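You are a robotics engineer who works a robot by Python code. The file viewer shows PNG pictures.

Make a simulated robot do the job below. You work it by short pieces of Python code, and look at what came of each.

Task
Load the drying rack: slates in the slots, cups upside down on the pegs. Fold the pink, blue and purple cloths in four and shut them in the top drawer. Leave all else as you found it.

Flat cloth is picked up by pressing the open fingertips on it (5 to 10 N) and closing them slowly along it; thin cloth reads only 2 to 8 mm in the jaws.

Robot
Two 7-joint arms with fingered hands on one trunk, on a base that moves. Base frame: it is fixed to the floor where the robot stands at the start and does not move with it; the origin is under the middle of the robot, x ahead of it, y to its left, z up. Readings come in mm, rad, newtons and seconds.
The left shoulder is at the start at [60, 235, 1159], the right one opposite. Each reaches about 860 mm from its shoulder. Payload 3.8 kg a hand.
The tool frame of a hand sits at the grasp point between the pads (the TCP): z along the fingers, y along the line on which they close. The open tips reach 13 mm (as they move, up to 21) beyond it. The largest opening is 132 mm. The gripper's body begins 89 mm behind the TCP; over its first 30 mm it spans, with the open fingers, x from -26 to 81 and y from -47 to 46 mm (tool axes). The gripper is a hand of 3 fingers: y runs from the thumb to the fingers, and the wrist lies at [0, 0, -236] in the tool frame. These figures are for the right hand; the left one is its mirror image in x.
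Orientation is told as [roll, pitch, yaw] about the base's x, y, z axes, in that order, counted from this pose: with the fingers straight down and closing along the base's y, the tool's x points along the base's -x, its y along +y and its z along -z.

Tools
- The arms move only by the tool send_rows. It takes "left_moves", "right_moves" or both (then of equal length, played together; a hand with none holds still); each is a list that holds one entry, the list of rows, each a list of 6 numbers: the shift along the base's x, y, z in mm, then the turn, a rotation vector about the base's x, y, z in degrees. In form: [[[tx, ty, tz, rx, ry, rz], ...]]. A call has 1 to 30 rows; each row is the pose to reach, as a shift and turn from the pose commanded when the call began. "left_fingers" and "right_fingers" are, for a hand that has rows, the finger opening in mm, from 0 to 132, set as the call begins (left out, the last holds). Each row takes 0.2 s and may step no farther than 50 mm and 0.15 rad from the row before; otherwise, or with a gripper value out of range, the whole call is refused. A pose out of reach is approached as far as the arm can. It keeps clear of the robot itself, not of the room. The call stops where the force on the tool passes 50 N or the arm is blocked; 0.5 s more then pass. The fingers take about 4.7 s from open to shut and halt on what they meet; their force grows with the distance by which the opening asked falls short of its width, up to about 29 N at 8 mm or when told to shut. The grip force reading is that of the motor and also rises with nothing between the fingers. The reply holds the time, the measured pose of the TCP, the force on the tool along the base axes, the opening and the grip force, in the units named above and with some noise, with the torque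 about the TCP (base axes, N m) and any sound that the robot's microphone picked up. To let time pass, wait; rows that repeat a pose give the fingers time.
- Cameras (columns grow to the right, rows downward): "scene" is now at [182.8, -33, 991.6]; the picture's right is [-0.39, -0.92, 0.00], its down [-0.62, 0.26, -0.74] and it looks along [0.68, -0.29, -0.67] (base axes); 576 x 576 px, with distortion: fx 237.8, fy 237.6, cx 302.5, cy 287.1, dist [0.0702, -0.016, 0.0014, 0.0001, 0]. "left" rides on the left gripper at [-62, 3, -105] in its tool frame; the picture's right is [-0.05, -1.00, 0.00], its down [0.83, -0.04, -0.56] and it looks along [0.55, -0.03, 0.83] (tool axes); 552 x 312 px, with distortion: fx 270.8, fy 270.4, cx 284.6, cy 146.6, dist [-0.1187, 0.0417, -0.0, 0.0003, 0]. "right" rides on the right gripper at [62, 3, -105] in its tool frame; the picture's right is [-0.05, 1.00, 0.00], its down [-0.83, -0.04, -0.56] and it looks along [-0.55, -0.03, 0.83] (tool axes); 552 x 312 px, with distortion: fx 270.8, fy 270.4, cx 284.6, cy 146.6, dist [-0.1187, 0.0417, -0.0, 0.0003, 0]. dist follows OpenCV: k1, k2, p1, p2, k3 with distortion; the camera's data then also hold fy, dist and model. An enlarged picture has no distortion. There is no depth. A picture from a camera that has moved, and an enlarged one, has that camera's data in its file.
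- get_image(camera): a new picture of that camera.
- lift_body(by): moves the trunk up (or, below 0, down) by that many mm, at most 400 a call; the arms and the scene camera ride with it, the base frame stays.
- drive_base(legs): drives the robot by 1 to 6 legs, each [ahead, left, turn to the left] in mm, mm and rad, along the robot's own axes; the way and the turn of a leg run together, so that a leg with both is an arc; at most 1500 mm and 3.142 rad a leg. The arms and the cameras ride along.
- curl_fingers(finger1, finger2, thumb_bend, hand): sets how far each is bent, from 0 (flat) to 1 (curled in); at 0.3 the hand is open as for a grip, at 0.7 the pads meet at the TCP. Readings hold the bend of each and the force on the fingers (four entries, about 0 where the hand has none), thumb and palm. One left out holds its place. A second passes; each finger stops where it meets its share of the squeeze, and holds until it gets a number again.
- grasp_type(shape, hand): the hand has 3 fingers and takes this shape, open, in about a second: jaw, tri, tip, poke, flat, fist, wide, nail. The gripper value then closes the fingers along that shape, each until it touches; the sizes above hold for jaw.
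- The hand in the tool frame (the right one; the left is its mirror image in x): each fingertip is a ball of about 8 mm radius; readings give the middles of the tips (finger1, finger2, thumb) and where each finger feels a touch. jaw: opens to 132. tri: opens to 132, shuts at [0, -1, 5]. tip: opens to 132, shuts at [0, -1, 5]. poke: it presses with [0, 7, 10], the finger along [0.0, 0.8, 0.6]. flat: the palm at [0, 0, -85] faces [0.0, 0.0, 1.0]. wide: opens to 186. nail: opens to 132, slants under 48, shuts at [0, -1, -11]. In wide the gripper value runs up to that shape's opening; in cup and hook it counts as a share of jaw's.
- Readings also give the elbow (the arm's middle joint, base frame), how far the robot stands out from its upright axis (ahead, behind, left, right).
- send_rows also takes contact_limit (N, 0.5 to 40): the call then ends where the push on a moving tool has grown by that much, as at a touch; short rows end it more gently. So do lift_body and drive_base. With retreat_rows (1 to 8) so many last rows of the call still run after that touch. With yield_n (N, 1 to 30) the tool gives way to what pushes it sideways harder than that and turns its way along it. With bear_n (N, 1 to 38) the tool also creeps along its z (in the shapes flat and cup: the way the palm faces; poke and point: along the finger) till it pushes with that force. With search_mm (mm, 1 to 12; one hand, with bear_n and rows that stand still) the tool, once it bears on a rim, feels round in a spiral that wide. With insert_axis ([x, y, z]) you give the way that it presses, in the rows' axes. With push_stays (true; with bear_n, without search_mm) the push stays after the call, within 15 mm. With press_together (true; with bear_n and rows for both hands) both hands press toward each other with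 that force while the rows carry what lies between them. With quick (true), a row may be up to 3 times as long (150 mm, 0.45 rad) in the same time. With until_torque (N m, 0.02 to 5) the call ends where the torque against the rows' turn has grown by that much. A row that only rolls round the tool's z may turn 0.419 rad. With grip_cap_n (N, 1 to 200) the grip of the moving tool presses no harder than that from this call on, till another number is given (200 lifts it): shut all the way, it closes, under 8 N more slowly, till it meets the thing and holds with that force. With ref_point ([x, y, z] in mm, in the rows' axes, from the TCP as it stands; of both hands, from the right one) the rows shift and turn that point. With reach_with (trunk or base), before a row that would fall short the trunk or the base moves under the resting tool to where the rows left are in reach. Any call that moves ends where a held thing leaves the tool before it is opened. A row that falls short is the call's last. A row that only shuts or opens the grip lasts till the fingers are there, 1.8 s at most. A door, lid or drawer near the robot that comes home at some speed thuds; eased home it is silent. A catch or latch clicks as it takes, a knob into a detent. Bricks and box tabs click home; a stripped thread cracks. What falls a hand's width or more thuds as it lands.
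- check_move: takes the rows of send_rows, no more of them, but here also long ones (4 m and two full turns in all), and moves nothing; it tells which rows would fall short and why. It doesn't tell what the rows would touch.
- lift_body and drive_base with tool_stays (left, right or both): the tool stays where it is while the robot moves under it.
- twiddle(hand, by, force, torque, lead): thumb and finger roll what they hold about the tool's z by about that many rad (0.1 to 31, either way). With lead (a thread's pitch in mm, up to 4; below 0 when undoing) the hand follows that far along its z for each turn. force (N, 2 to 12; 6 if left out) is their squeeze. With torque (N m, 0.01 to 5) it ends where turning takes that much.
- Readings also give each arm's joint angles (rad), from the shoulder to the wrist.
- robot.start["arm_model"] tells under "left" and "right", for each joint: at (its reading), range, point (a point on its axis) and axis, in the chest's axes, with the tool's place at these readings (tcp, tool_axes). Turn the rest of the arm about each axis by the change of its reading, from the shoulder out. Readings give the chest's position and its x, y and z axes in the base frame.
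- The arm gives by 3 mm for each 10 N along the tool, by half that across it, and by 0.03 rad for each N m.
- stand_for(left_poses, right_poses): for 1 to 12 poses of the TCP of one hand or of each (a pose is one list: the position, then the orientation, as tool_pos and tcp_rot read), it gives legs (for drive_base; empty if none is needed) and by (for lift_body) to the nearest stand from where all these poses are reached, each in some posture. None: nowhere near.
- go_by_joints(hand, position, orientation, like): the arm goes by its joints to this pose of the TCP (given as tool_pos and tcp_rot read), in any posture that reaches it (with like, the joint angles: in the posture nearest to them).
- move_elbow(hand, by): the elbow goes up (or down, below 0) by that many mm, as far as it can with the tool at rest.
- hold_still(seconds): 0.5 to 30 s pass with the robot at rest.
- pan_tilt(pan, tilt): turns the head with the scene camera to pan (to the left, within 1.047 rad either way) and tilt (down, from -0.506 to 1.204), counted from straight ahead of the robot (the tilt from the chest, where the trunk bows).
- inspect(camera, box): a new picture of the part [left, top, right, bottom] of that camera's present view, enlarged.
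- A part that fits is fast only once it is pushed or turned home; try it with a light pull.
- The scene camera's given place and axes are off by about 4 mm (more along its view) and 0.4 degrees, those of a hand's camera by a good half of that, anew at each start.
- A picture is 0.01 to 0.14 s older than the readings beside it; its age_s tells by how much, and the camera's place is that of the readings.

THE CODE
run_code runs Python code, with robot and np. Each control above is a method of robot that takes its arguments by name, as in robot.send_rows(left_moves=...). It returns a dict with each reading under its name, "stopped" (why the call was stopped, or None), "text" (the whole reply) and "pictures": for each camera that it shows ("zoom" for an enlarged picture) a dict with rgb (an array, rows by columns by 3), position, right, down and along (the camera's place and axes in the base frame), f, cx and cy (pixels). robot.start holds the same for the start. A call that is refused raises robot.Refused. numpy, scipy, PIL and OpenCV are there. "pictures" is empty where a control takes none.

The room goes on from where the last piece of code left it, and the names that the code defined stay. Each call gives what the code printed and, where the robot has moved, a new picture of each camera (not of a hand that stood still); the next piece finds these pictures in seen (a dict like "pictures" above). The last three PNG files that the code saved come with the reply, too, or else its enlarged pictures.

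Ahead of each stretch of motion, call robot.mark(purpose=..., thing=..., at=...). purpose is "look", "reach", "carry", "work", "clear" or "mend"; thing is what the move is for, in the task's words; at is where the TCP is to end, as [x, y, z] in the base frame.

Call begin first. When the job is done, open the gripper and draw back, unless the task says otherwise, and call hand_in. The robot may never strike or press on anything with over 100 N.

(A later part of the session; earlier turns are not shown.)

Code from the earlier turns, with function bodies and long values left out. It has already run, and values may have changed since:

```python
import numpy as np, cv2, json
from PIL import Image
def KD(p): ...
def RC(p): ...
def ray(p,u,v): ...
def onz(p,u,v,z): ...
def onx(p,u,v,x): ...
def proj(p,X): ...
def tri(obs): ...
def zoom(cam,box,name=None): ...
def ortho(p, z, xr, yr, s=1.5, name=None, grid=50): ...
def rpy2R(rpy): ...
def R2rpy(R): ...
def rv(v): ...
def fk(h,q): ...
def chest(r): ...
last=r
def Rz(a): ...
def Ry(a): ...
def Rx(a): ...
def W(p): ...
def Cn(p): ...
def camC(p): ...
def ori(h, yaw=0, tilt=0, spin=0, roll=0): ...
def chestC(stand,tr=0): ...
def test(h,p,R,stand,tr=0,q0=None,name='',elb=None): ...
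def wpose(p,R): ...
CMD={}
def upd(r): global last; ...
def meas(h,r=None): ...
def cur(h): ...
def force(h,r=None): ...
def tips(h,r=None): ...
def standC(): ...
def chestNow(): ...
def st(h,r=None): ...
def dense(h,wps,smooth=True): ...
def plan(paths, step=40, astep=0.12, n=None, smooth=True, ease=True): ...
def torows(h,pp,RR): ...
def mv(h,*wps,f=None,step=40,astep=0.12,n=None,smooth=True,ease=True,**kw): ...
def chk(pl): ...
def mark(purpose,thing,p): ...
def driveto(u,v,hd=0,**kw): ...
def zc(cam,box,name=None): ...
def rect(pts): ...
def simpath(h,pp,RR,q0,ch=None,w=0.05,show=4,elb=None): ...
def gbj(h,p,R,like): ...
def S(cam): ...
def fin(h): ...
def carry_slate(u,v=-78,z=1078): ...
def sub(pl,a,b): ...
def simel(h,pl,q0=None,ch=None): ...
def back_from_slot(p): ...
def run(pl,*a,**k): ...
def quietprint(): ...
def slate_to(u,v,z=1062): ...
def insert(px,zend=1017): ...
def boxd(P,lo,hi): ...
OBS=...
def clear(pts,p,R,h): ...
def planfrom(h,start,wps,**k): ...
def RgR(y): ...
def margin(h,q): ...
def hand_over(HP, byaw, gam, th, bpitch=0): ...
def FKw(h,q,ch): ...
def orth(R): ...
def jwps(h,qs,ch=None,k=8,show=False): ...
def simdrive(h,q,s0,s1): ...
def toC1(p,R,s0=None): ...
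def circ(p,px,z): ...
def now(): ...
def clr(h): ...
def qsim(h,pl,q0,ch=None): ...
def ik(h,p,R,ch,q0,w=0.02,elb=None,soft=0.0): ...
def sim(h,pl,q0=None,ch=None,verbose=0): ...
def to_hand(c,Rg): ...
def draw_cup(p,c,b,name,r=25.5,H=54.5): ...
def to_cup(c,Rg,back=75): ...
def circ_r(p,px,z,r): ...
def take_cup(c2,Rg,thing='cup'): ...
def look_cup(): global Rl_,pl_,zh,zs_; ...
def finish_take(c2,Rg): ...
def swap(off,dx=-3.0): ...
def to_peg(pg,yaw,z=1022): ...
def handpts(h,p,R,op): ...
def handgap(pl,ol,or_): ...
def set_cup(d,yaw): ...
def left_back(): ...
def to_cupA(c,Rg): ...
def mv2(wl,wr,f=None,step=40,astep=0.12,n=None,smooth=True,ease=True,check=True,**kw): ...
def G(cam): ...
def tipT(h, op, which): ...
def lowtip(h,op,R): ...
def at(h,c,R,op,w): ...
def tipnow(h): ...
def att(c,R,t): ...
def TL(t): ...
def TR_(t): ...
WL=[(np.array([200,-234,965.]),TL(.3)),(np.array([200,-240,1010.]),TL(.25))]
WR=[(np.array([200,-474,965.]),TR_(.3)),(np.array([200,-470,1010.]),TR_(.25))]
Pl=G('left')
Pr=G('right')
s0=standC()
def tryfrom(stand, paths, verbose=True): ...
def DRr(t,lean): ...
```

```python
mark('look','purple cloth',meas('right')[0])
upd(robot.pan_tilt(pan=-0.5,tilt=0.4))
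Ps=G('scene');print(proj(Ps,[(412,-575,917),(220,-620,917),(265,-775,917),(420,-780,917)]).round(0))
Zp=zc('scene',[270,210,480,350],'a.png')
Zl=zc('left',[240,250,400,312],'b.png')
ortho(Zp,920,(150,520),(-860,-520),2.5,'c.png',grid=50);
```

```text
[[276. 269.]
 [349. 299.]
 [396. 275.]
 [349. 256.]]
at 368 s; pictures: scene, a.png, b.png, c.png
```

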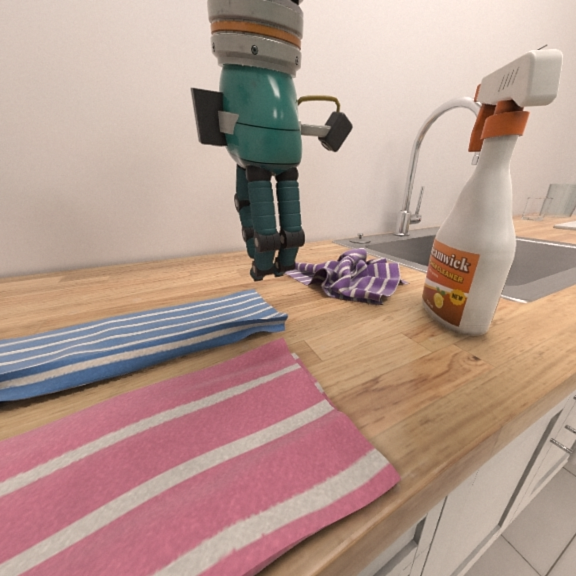

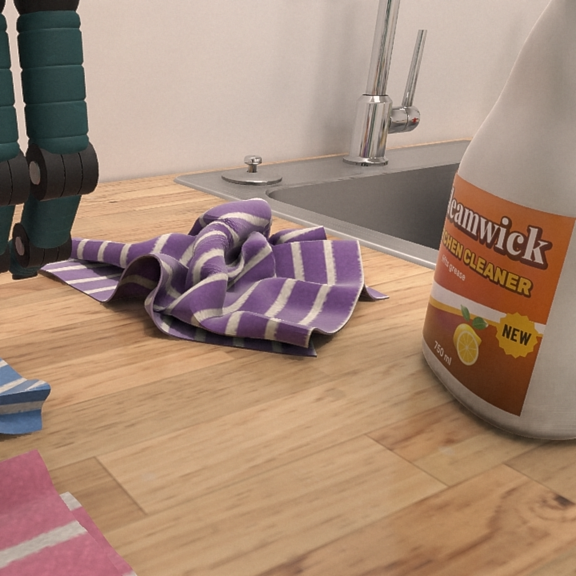

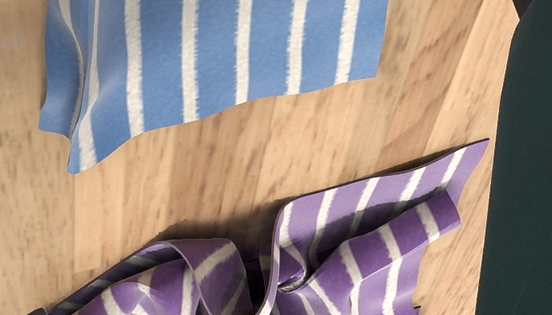

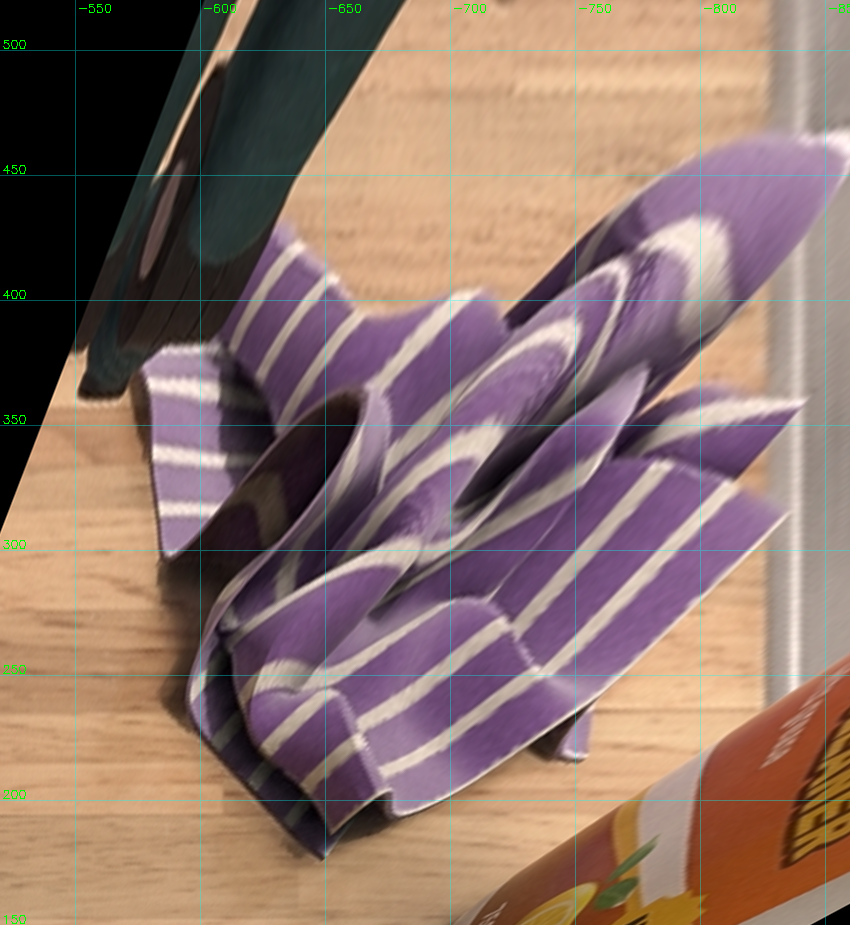

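```python
mark('reach','top drawer',(-67,-470,1010))
upd(robot.pan_tilt(pan=0.0,tilt=0.7))
driveto(-503,-346,0)
st('left');st('right')
Ps=G('scene');print(Ps['position'],proj(Ps,[(0,-238,806),(0,-437,806),(27,-36,865),(27,-640,745)]).round(0))
Zh=zc('scene',[190,180,420,330],'a.png')
Image.fromarray(Ps['rgb']).resize((1152,1152),Image.BICUBIC).save('b.png')
```

```text
stand [-499.6  -354.91    0.01] None [490.0, 280.0, 420.0, 420.0]
left p [ -64.7 -239.1 1009. ] z [ 0.25  0.   -0.97] y [-0.97 -0.   -0.25] F [ 0.  -0.1  0.1] M [ 0.02 -0.02  0.02] open 26.4 grip 0.1 elbow [-234.   -2. 1381.] q [ 2.2   0.92 -2.    2.   -1.41  0.97  1.39] stop None
right p [ -64.6 -470.1 1009.5] z [ 0.25 -0.01 -0.97] y [-0.97 -0.   -0.25] F [-0.  -0.6 -0.7] M [0.07 0.01 0.03] open 27.1 grip 0.0 elbow [-239. -700. 1388.] q [ 2.23  0.95 -2.05  2.03  1.74 -0.94 -1.77] stop None
[-309.4  -347.77 1055.2 ] [[237. 281.]
 [357. 282.]
 [101. 240.]
 [460. 298.]]
at 372 s; pictures: scene, right, left, a.png, b.png
```

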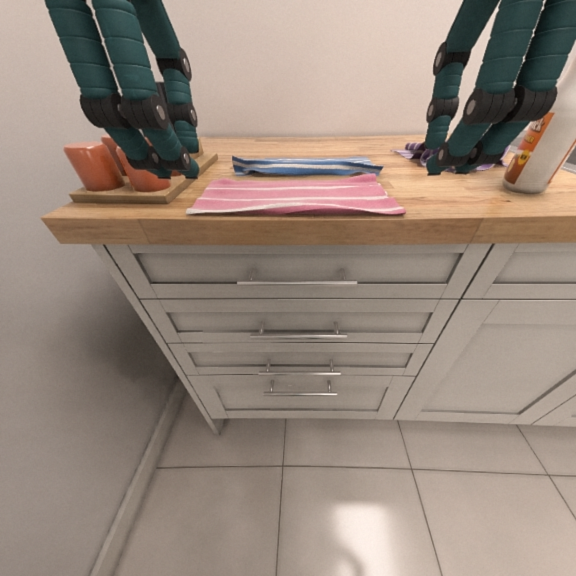

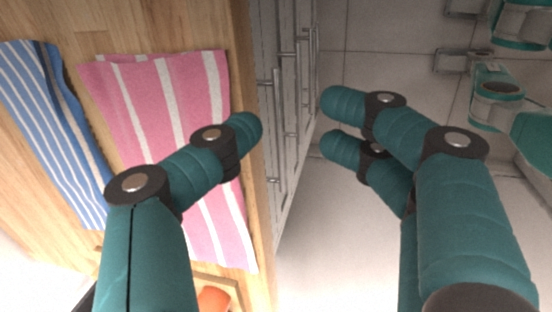

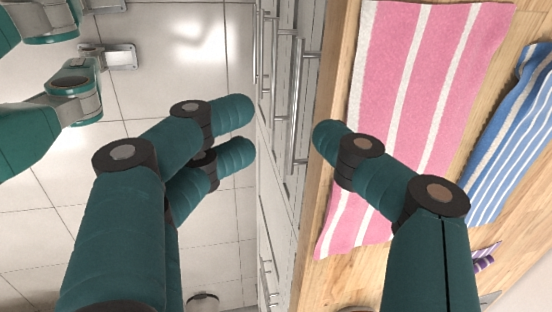

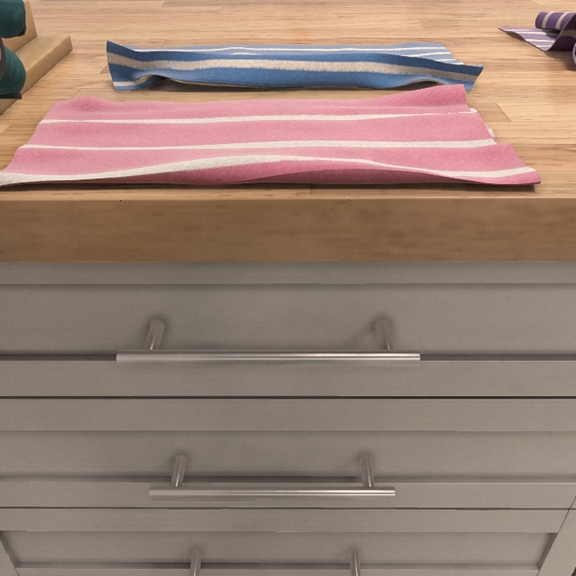

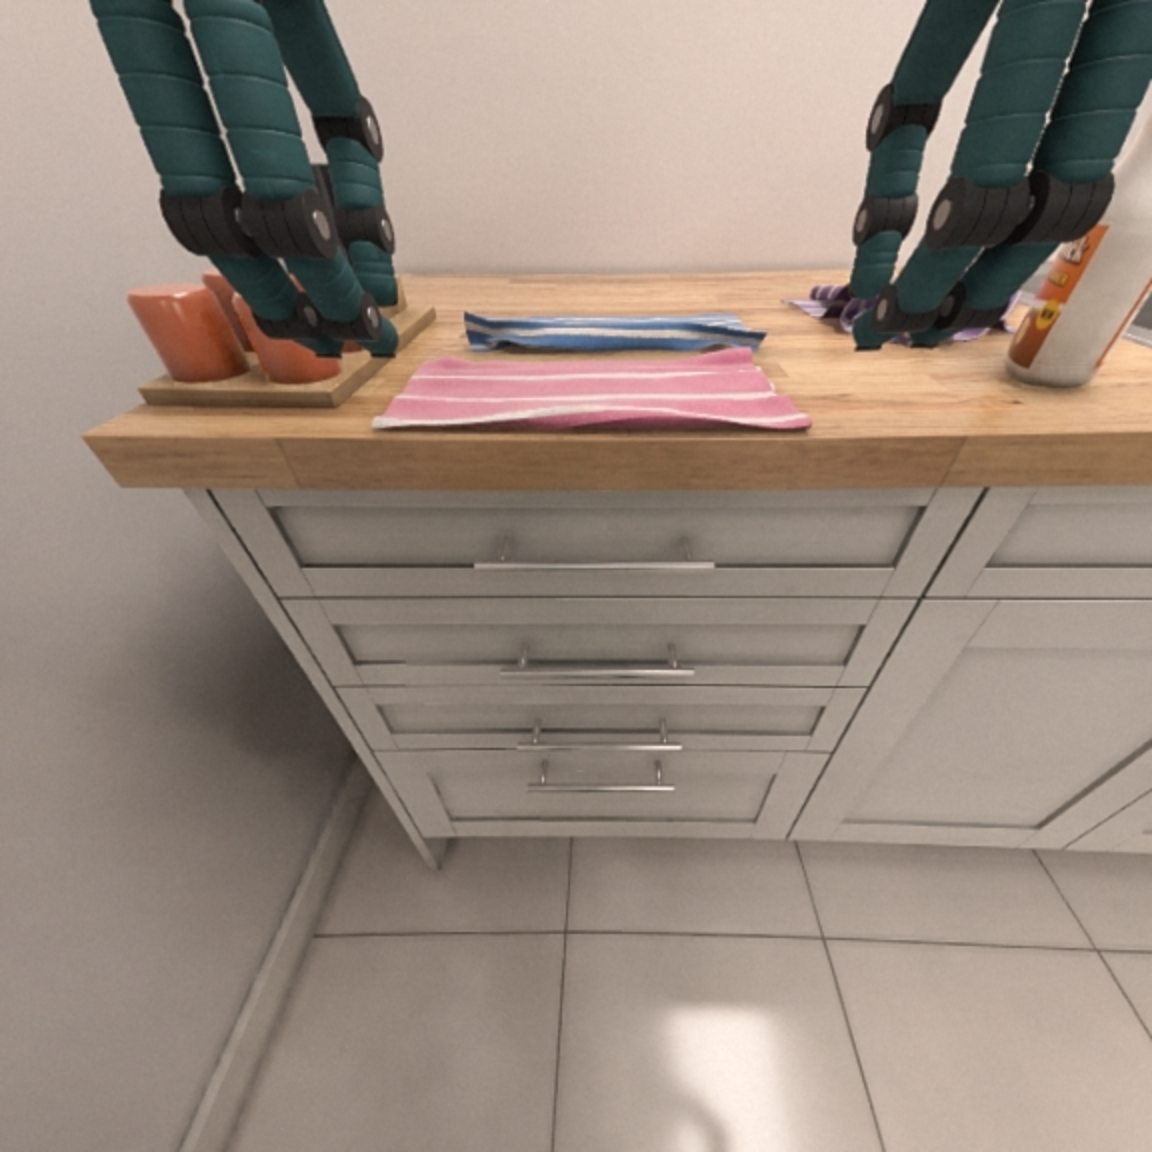

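```python
def standC():
    c,C=chestNow();hd=np.arctan2(-C[0,1],C[1,1]);b=np.arcsin(-C[2,0]);off=np.interp(b,[0.122,0.299],[-17.7,14.7])
    return np.array([c[0]-off*np.cos(hd),c[1]-off*np.sin(hd),hd])
print(standC(),chestNow()[0])
Zl=zc('left',[240,20,380,190],'a.png');Zr=zc('right',[220,40,350,200],'b.png')
B=[(0,-238,806),(0,-437,806)]
print(proj(Zl,B).round(0),proj(Zr,B).round(0),proj(Zh,B).round(0))
```

```text
[-506.25 -348.81    0.01] [-523.95 -348.91 1185.2 ]
[[249.  33.]
 [231. 284.]] [[272. 296.]
 [256.  53.]] [[117. 353.]
 [420. 354.]]
at 372 s; pictures: a.png, b.png
```

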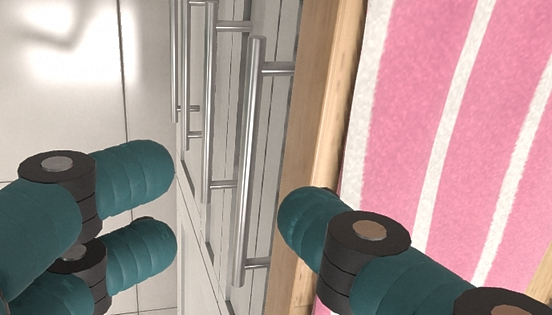

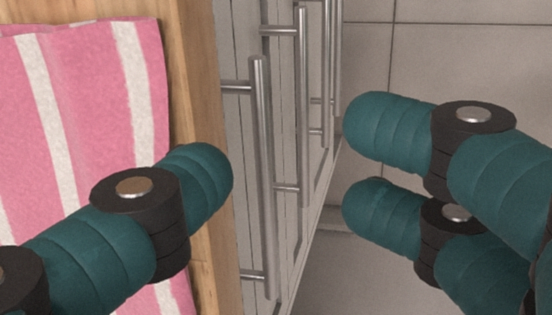

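```python
A_,e=tri([(Zl,257,39),(Zr,271,297),(Zh,117,357)]);print(A_.round(1),e)
B_,e=tri([(Zl,238,284),(Zr,256,58),(Zh,420,357)]);print(B_.round(1),e)
print('right cam only at z',onz(Zr,256,58,804).round(1),onz(Zr,271,297,804).round(1))
print('post foot',tri([(Zl,0+271,262),(Zh,383,326)])[0].round(0))
print('bar dia',np.linalg.norm(onz(Zr,249,70,804)-onz(Zr,266,70,804)))
s0=standC()
OBS['cab']=([27,-2000,0],[630,0,880])
WR=[(np.array([-95,-455,915.]),DRr(0.7,.2)),(np.array([-45,-402,822.]),DRr(1.2,.35))]
WR2=WR+[(np.array([5,-385,803.]),DRr(1.2,.35)),(np.array([-120,-385,803.]),DRr(1.1,.4)),(np.array([-255,-385,803.]),DRr(.9,.5))]
pl=plan({'right':WR2});sim('right',pl,verbose=2);chk(pl)
```

```text
[   1.6 -238.8  806.1] [4.1, 1.9, 3.5]
[   2.  -436.2  805.6] [4.3, 2.8, 3.2]
right cam only at z [   0.8 -433.6  804. ] [   1.8 -234.5  804. ]
post foot [  33. -418.  805.]
bar dia 11.119534199229875
   0 [ 2.23  0.96 -2.07  2.1   1.61 -0.89 -1.66] [-240. -705. 1386.] 158 counter e0
   2 [ 2.06  1.   -2.05  2.33  0.98 -0.91 -1.18] [-225. -727. 1344.] 141 counter e0
   4 [ 1.8   0.96 -2.04  2.42  0.42 -1.11 -0.92] [-204. -738. 1273.] 128 counter e0
   6 [ 1.58  0.83 -2.08  2.34 -0.   -1.3  -0.82] [-187. -722. 1199.] 116 counter e0
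   8 [ 1.42  0.68 -2.13  2.11 -0.32 -1.38 -0.77] [-182. -695. 1135.] 98 counter e0
   10 [ 1.37  0.57 -2.11  1.8  -0.39 -1.25 -0.7 ] [-180. -666. 1107.] 48 counter e0
   12 [ 1.36  0.58 -2.13  1.92 -0.39 -1.3  -0.71] [-182. -672. 1106.] 81 counter e0
   14 [ 1.3   0.58 -2.17  2.14 -0.44 -1.49 -0.76] [-191. -677. 1085.] 164 counter e0
   16 [ 1.24  0.57 -2.22  2.3  -0.47 -1.57 -0.78] [-199. -681. 1067.] 188 counter e0
   18 [ 1.19  0.54 -2.27  2.39 -0.51 -1.64 -0.79] [-208. -678. 1047.] 184 counter e0
right rows 19 err 0.0 clear 48 counter @10 min margin 0.09 J4 maxstep 0.32 end [ 1.19  0.54 -2.27  2.39 -0.51 -1.64 -0.79] [-208. -678. 1047.]
every row is in reach
right fingertips at the last pose, as now bent (base frame): [[155.0, -207.0, 787.0], [150.0, -184.0, 794.0], [178.0, -200.0, 825.0]]
at 372 s; pictures: scene
```

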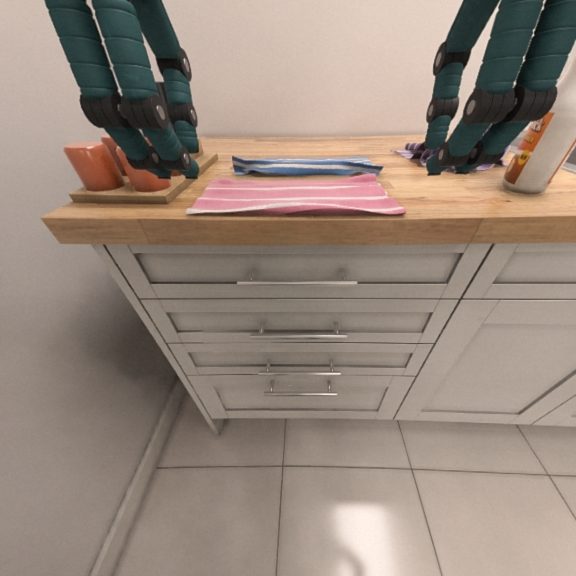

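```python
bar=np.array([1.5,-380,805.5]);RD=DRr(1.3,.35)
WR=[(np.array([-90,-450,915.]),DRr(0.72,.2)),(bar-RD[:,2]*32,RD)]
CMD.clear();mark('reach','top drawer',bar)
pl=plan({'right':WR});sim('right',pl)
run(pl,{'right':32})
Pr=G('right');print(tips('right').round(1))
im=cv2.resize(Pr['rgb'],(1104,624),interpolation=cv2.INTER_CUBIC)
for v in range(-440,-230,20):
    q=proj(Pr,(1.5,v,805.7))*2+.5;cv2.circle(im,tuple(int(x) for x in q),3,(255,0,0),-1)
Image.fromarray(im).save('a.png')
Zh=zc('scene',[250,200,420,330],'b.png')
```

```text
right rows 11 err 0.0 clear 76 counter @10 min margin 0.11 J4 maxstep 0.32 end [ 1.35  0.54 -2.17  1.86 -0.48 -1.43 -0.7 ] [-183. -663. 1096.]
right p [ -25.8 -391.   822.6] z [ 0.91  0.35 -0.24] y [-0.26  0.   -0.97] F [-0.3 -1.3 -1.2] M [ 0.07 -0.03  0.17] open 32.7 grip 0.1 elbow [-176. -651. 1111.] q [ 1.41  0.52 -2.22  1.87 -0.45 -1.46 -0.65] stop None
   right joints allow a turn about the tool's z of: [6.109, -2.618]
[[ -24.1 -401.2  796.4]
 [ -31.1 -378.1  800. ]
 [ -16.  -389.6  846.7]]
at 374 s; pictures: scene, right, a.png, b.png
```

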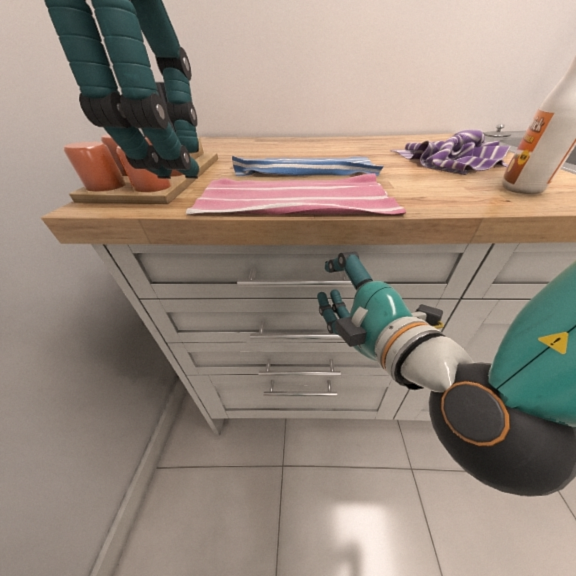

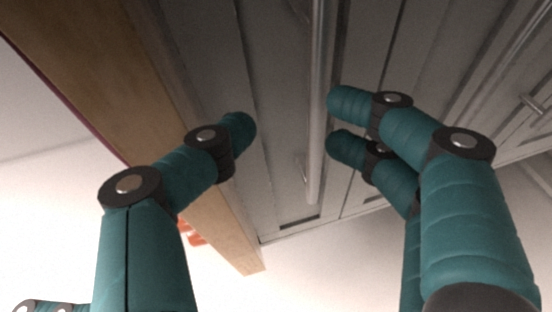

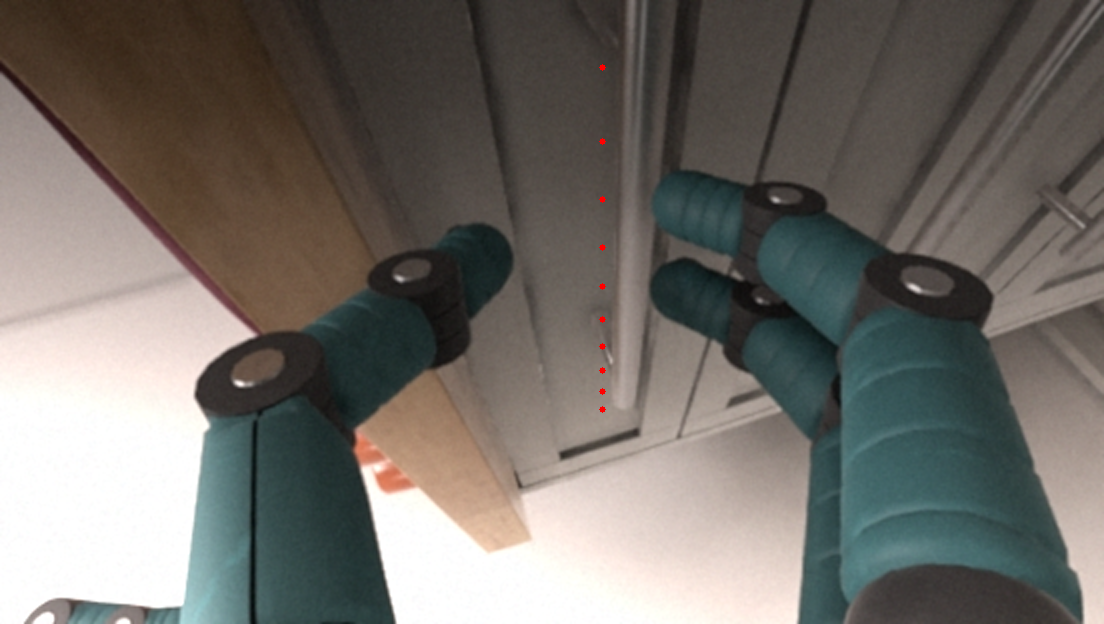

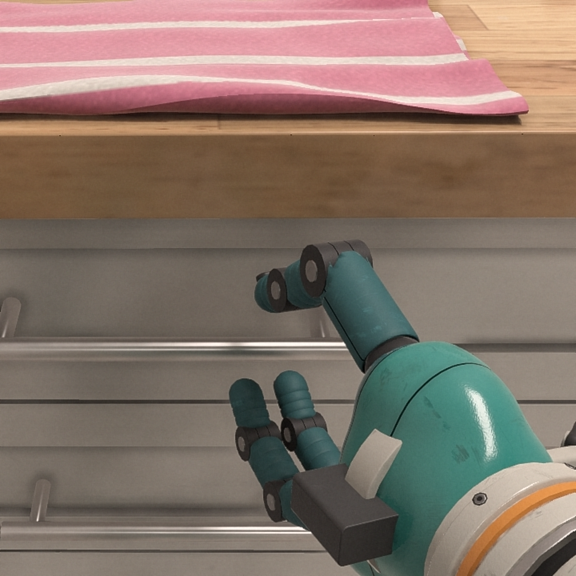

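```python
r=robot.get_image(camera='right');print([k for k in r.keys()][:8])
if 'right_tool_pos' in r: upd(r)
st('right');print(chestNow()[0],last.get('trunk travel'))
Pr=camC(r['pictures']['right'])
for px in [(636,20),(633,150),(630,280),(625,395)]: print(onx(Pr,px[0]/2-.25,px[1]/2-.25,1.5).round(1))
Zh=zc('scene',[250,200,420,330],'b.png');print(proj(Zh,tips('right')).round(0),onx(Zh,150,350,1.5).round(1))
Image.fromarray(Pr['rgb']).resize((1104,624),Image.BICUBIC).save('a.png')
```

```text
['stopped', 'text', 'taken', 'pictures']
right p [ -25.8 -391.   822.6] z [ 0.91  0.35 -0.24] y [-0.26  0.   -0.97] F [-0.3 -1.3 -1.2] M [ 0.07 -0.03  0.17] open 32.7 grip 0.1 elbow [-176. -651. 1111.] q [ 1.41  0.52 -2.22  1.87 -0.45 -1.46 -0.65] stop None
[-524.47 -348.78 1185.2 ] None
[   1.5 -429.7  798.4]
[   1.5 -395.1  797.6]
[   1.5 -339.6  796.1]
[   1.5 -249.1  794.6]
[[295. 391.]
 [247. 395.]
 [277. 294.]] [   1.5 -332.1  800.4]
at 374 s; pictures: b.png, a.png
```

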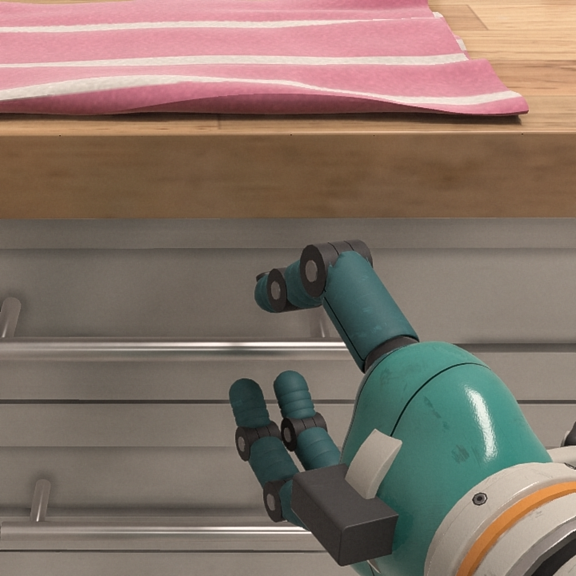

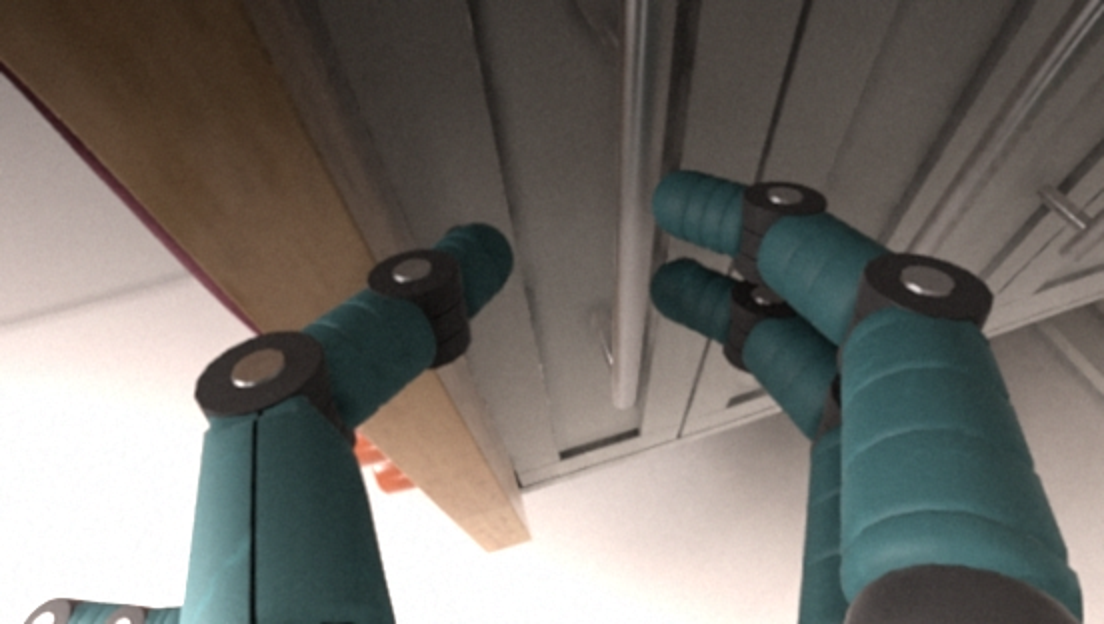

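```python
bar=np.array([4,-380,797.]);CMD.clear()
mv('right',(bar-RD[:,2]*16+[0,0,1],RD),(bar+RD[:,2]*7,RD),n=4,contact_limit=6)
print(tips('right').round(1))
Pr=G('right')
for px in []: pass
im=cv2.resize(Pr['rgb'],(1104,624),interpolation=cv2.INTER_CUBIC)
for v in range(-440,-230,20):
    q=proj(Pr,(4,v,797))*2+.5;cv2.circle(im,tuple(int(x) for x in q),3,(255,0,0),-1)
Image.fromarray(im).save('a.png')
Zh=zc('scene',[270,220,400,330],'b.png')
```

```text
right p [  10.5 -376.7  795.7] z [ 0.9   0.35 -0.25] y [-0.27  0.   -0.96] F [-0.5 -1.6 -1.1] M [ 0.07 -0.02  0.2 ] open 32.7 grip 0.0 elbow [-179. -636. 1094.] q [ 1.37  0.46 -2.19  1.68 -0.44 -1.32 -0.61] stop None
   right joints allow a turn about the tool's z of: [6.109, -2.618]
[[  11.9 -386.9  769.5]
 [   5.  -363.9  773.2]
 [  20.5 -375.3  819.7]]
at 377 s; pictures: scene, right, a.png, b.png
```

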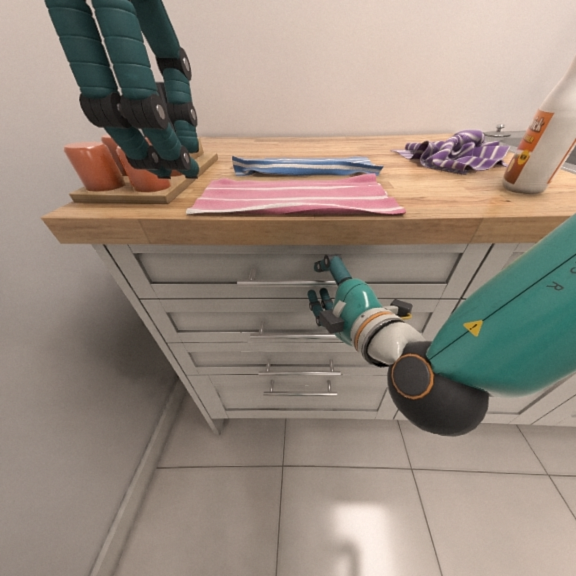

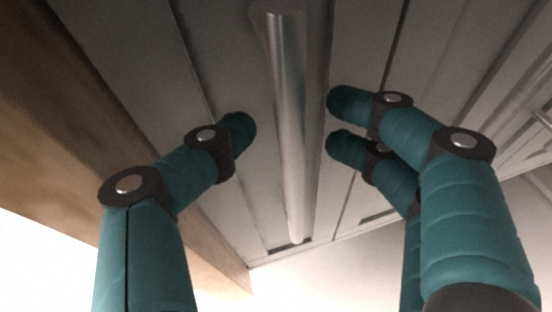

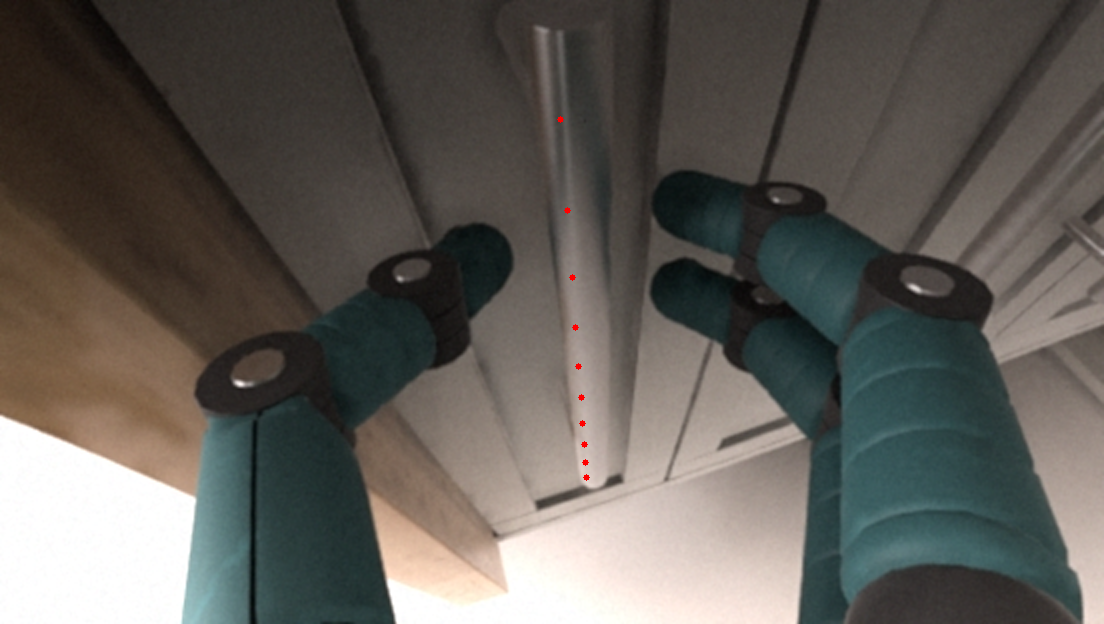

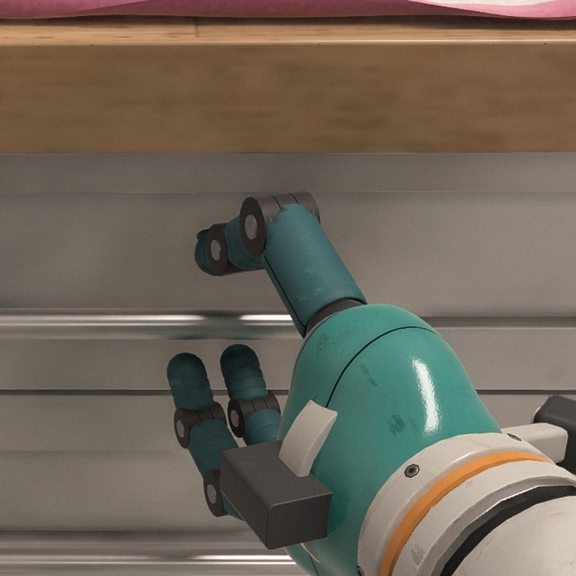

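```python
mark('work','top drawer',(-250,-378,795))
p0=meas('right')[0]+[0,0,-1.5]
mv('right',(p0,RD),n=1,hold=6,f=0,grip_cap_n=200);fin('right')
barc=meas('right')[0]-RD[:,2]*7
def DP(d,t,l):
    R=DRr(t,l);return (barc+[-d,0,0]+R[:,2]*7,R)
mv('right',DP(20,1.3,.35),DP(100,1.17,.38),step=14);fin('right')
Zh=zc('scene',[80,180,520,480],'a.png')
```

```text
right p [  13.7 -376.9  795.3] z [ 0.91  0.34 -0.25] y [-0.26  0.   -0.96] F [ 4.8 -0.1  0.5] M [-0.02  0.03  0.13] open 0.3 grip 22.0 elbow [-178. -635. 1094.] q [ 1.37  0.46 -2.19  1.66 -0.44 -1.32 -0.61] stop None
   right joints allow a turn about the tool's z of: [6.109, -2.618]
[0.0, 5.1, 0.1, 0.0, 9.6, 0.0] [[11.2, 1.2, 2.3], [-12.4, 6.8, 4.6], [-0.4, -6.1, 2.8]] [None, [-12.9, 3.9, -0.1], [1.6, -4.4, -4.0]]
right p [ -84.9 -376.8  793.2] z [ 0.86  0.37 -0.36] y [-0.39 -0.   -0.92] F [ 2.2  0.1 -1. ] M [ 0.07 -0.06  0.08] open 0.0 grip 28.8 elbow [-181. -646. 1091.] q [ 1.35  0.48 -2.22  1.97 -0.41 -1.49 -0.67] stop None
   right joints allow a turn about the tool's z of: [6.109, -2.793]
[0.1, 0.0, 0.0, 0.0, 0.1, 0.0] [[12.3, 0.2, 2.7], [-12.0, 1.9, 2.4], [-0.2, -1.1, 1.0]] None
at 381 s; pictures: scene, right, a.png
```

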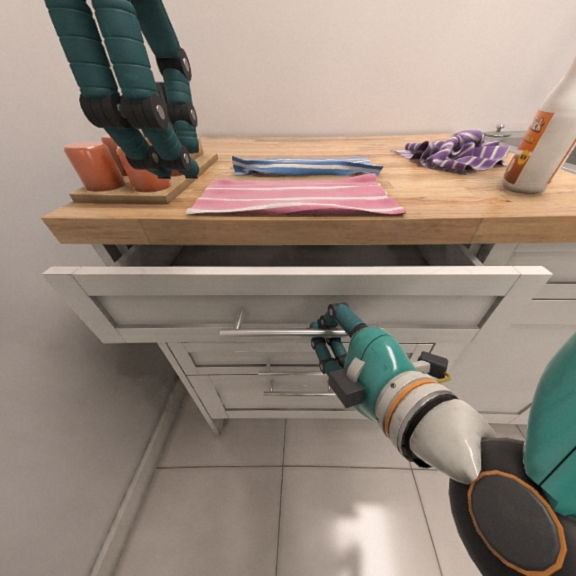

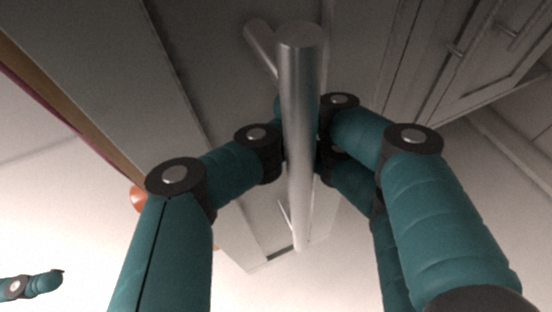

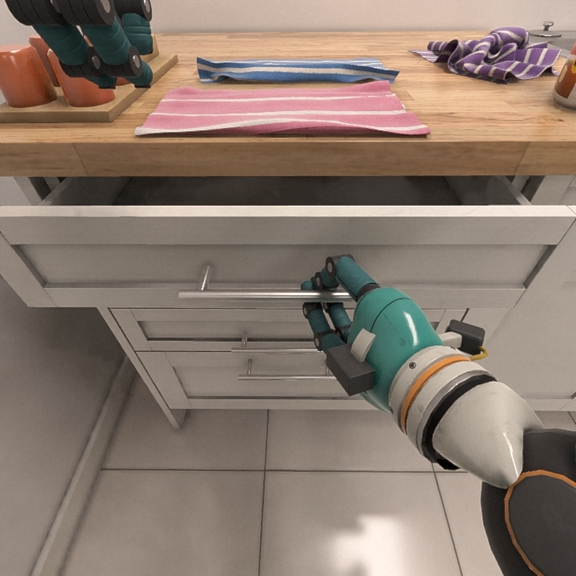

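```python
pl=plan({'right':[DP(180,1.05,.43),DP(255,.95,.5)]},step=16);t=chk(pl);assert 'every row' in t
run(pl);fin('right')
Ps=G('scene');Pl=G('left')
Image.fromarray(Ps['rgb']).resize((1152,1152),Image.BICUBIC).save('a.png')
Image.fromarray(Pl['rgb']).resize((1104,624),Image.BICUBIC).save('b.png')
```

```text
every row is in reach
right fingertips at the last pose, as now bent (base frame): [[177.0, -202.0, 787.0], [171.0, -180.0, 792.0], [174.0, -192.0, 792.0]]
right p [-241.7 -375.8  788.9] z [ 0.72  0.47 -0.51] y [-0.58 -0.   -0.81] F [ 2.6  0.8 -1.6] M [ 0.08 -0.12  0.05] open 0.0 grip 29.3 elbow [-216. -678. 1033.] q [ 1.14  0.52 -2.23  2.3  -0.54 -1.61 -0.83] stop None
   right joints allow a turn about the tool's z of: [6.283, -2.618]
[0.0, 13.9, 0.0, 0.0, 0.0, 0.0] [[12.3, 0.2, 2.7], [-12.4, 2.8, 4.1], [-0.2, 0.3, -0.2]] [None, [-10.0, 5.3, -1.6], None]
at 383 s; pictures: scene, right, a.png, b.png
```

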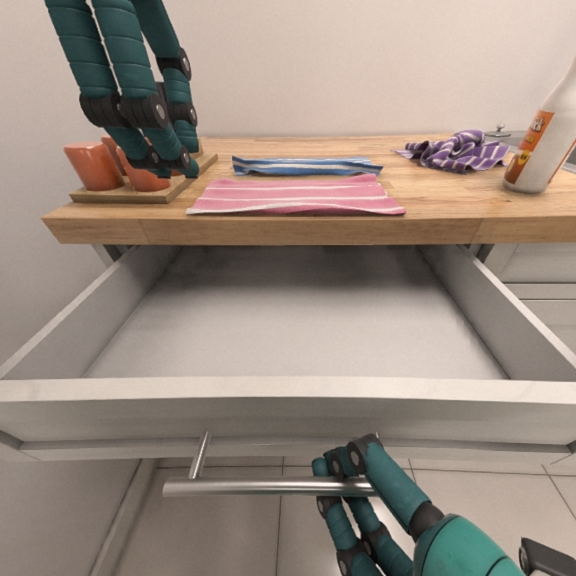

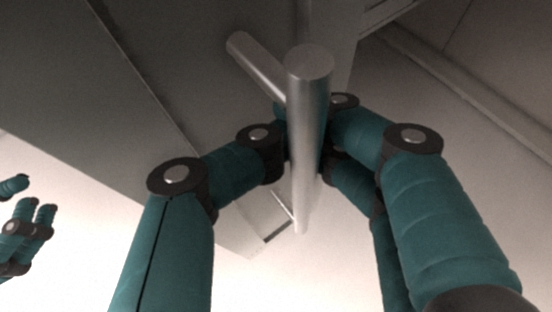

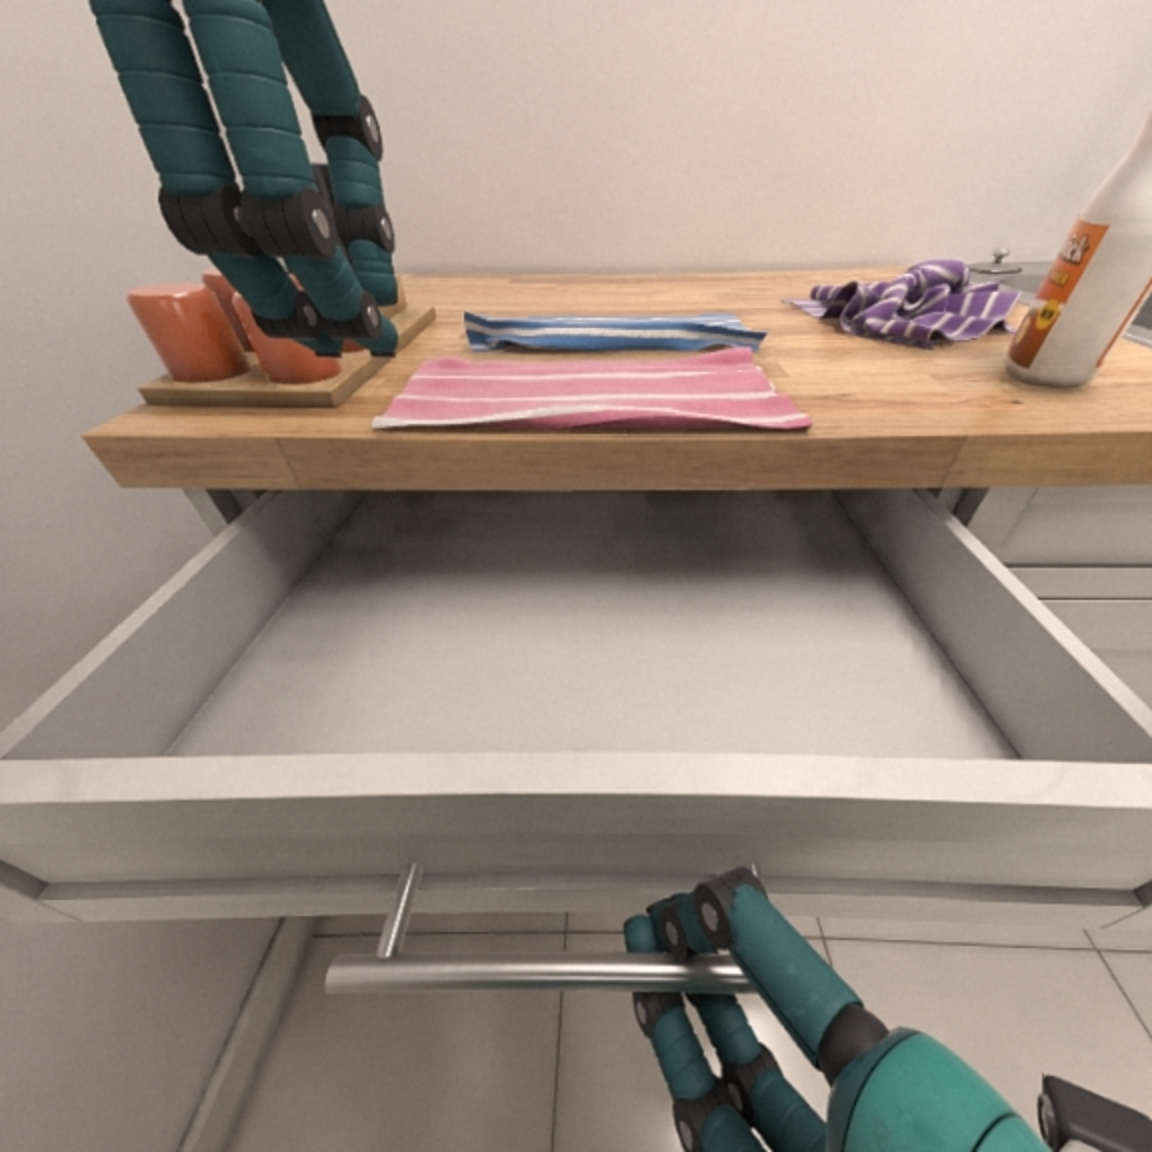

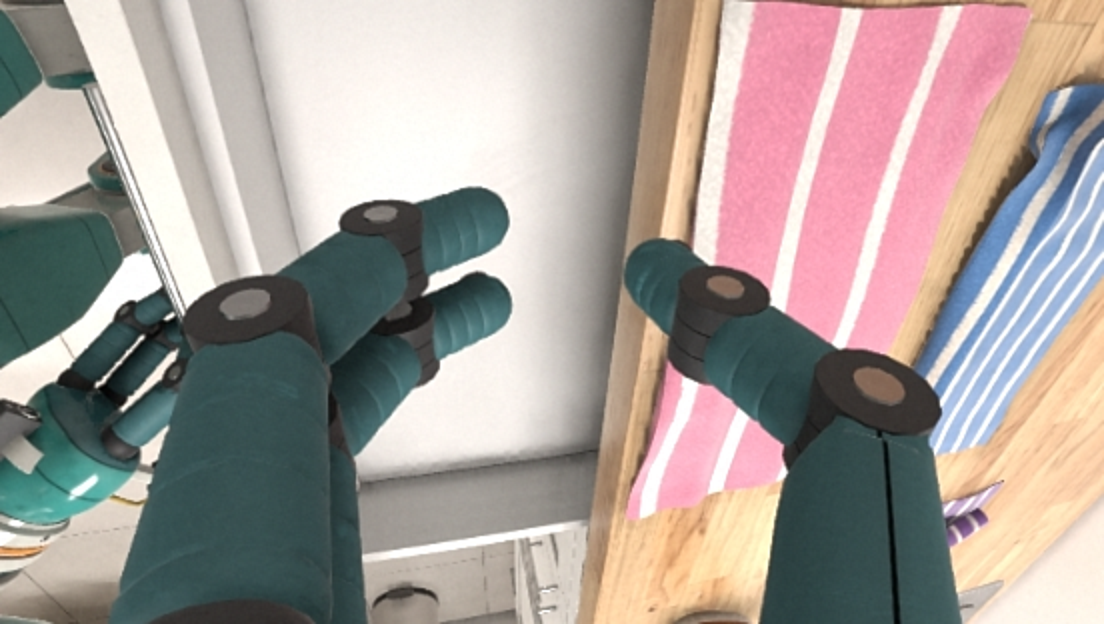

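```python
def line2(obs,axis):
    # a line along the given axis from rays of several cameras: gives its other two coordinates
    k=[i for i in range(3) if i!=axis];A=[];b=[]
    for p,x,y in obs:
        d=ray(p,x,y)[k];o=np.array(p['position'])[k];n=np.array([-d[1],d[0]]);n/=np.linalg.norm(n);A.append(n);b.append(n@o)
    s=np.linalg.lstsq(np.array(A),np.array(b),rcond=None)[0];return s.round(1),(np.array(A)@s-b).round(1)
h=lambda x:x/2-.25
print('right floor edge v,z',line2([(Ps,h(900),h(590)),(Ps,h(1020),h(758)),(Pl,h(370),h(481)),(Pl,h(590),h(451))],0))
print('right wall top v,z',line2([(Ps,h(1000),h(578)),(Ps,h(1140),h(728)),(Pl,h(370),h(554)),(Pl,h(580),h(521))],0))
print('front top inner u,z',line2([(Ps,h(576),h(753)),(Pl,h(140),h(0)),(Pl,h(235),h(275))],1))
print('front top outer u,z',line2([(Ps,h(576),h(795)),(Pl,h(62),h(0)),(Pl,h(182),h(300))],1))
for z in (745,755,765): print(z,'left',onz(Ps,h(168),h(755),z).round(0),onz(Ps,h(290),h(595),z).round(0),'right',onz(Ps,h(1020),h(758),z).round(0),'front',onz(Pl,h(240),0,z).round(0),onz(Pl,h(300),h(255),z).round(0))
Zl=zc('left',[0,0,200,140],'a.png')
```

```text
right floor edge v,z (array([-601.5,  772.4]), array([ 0.4, -0.3, -1.7,  1.6]))
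right wall top v,z (array([-596.4,  850.3]), array([ 1.3, -1.2, -1.6,  1.5]))
front top inner u,z (array([-196.6,  855.2]), array([ 0. ,  1.6, -1.6]))
front top outer u,z (array([-219.4,  864.4]), array([ 0.,  0., -0.]))
745 left [-132.  -52.  745.] [ 27. -50. 745.] right [-132. -626.  745.] front [-192. -208.  745.] [-190. -374.  745.]
755 left [-137.  -61.  755.] [ 16. -60. 755.] right [-138. -617.  755.] front [-189. -207.  755.] [-188. -369.  755.]
765 left [-143.  -71.  765.] [  5. -69. 765.] right [-143. -608.  765.] front [-187. -206.  765.] [-185. -363.  765.]
at 383 s; pictures: a.png
```

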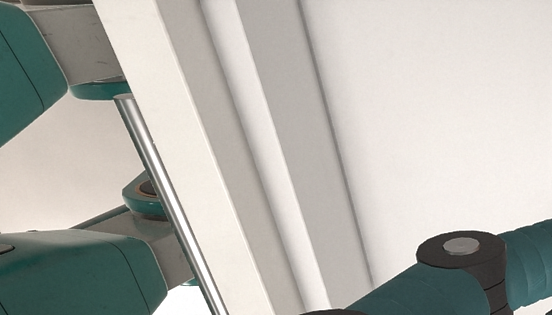

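```python
s0=standC();print(s0)
CMD.clear()
Rs=ori('left',0,0,np.pi/2,-1.2)
print(Rs.round(2))
for z in (760,810,870):
    pl=plan({'left':[(np.array([-200,-300,900.]),ori('left',0,0,np.pi/2,-.7)),(np.array([-256,-352,z*1.]),Rs)]},n=10)
    P,RR=pl['left'];P=np.vstack([P[-10:],[[-256-12*(i+1),-352,z] for i in range(20)]]);RR=np.concatenate([RR[-10:],[Rs]*20])
    t=robot.check_move(left_moves=[torows('left',P,RR)])['text'];print(z,t.split('\n')[0][:260])
print([onz(Pl,0,y,800).round(0) for y in (60,120,180,240)])
```

```text
[-506.26 -348.71    0.01]
[[-0.   -1.    0.  ]
 [-0.36  0.   -0.93]
 [ 0.93 -0.   -0.36]]
760 left hand would fall short: row 23, 24, 25, 26, 27, 28, 29, 30 (row 23: the arm would meet the robot's body; short by 6.0 mm and 0.0 rad; no clear posture reaches the last pose from here; it does with the base -100.0 mm ahead and 0.0 to the left; with reach_wi
810 left hand would fall short: row 24, 25, 26, 27, 28, 29, 30 (row 24: the arm would meet the robot's body; short by 13.0 mm and 0.0 rad; no clear posture reaches the last pose from here; it does with the base -100.0 mm ahead and 0.0 to the left; with reach_with 
870 left hand would fall short: row 21, 22, 23, 24, 25, 26, 27, 28, 29, 30 (row 21: the arm would meet the robot's body; short by 13.0 mm and 0.0 rad; the last pose is in reach with the trunk moved by -450.0 mm; with reach_with the robot looks for a place from whi
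[array([-300., -257.,  800.]), array([-330., -321.,  800.]), array([-368., -401.,  800.]), array([-417., -507.,  800.])]
at 383 s; pictures: scene
```

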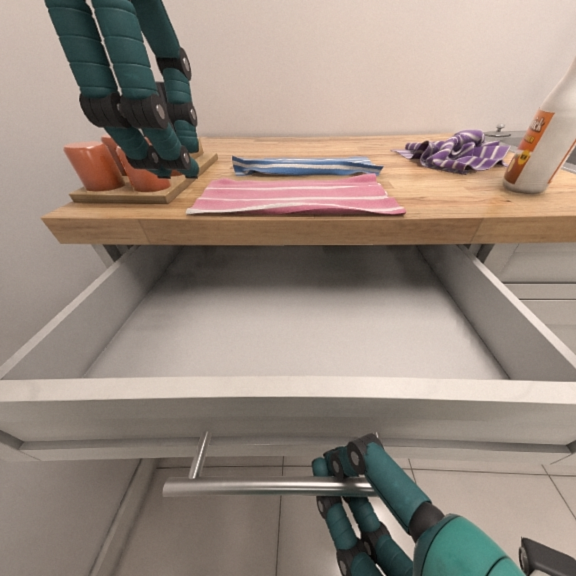

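```python
CMD.clear();barc=meas('right')[0]-meas('right')[1][:,2]*7+[255,0,0]
for t,l,d in [(0.95,.65,325),(0.85,.65,325),(1.1,.7,325),(1.25,.7,325),(0.8,.6,320),(1.2,.8,330)]:
    pl=plan({'right':[DP(d,t,l)]},n=10,ease=False)
    print(t,l,d,robot.check_move(right_moves=[torows('right',*pl['right'])])['text'].split('\n')[0][:330])
```

```text
0.95 0.65 325 every row is in reach
0.85 0.65 325 every row is in reach
1.1 0.7 325 every row is in reach
1.25 0.7 325 every row is in reach
0.8 0.6 320 every row is in reach
1.2 0.8 330 every row is in reach
at 383 s; pictures: scene
```

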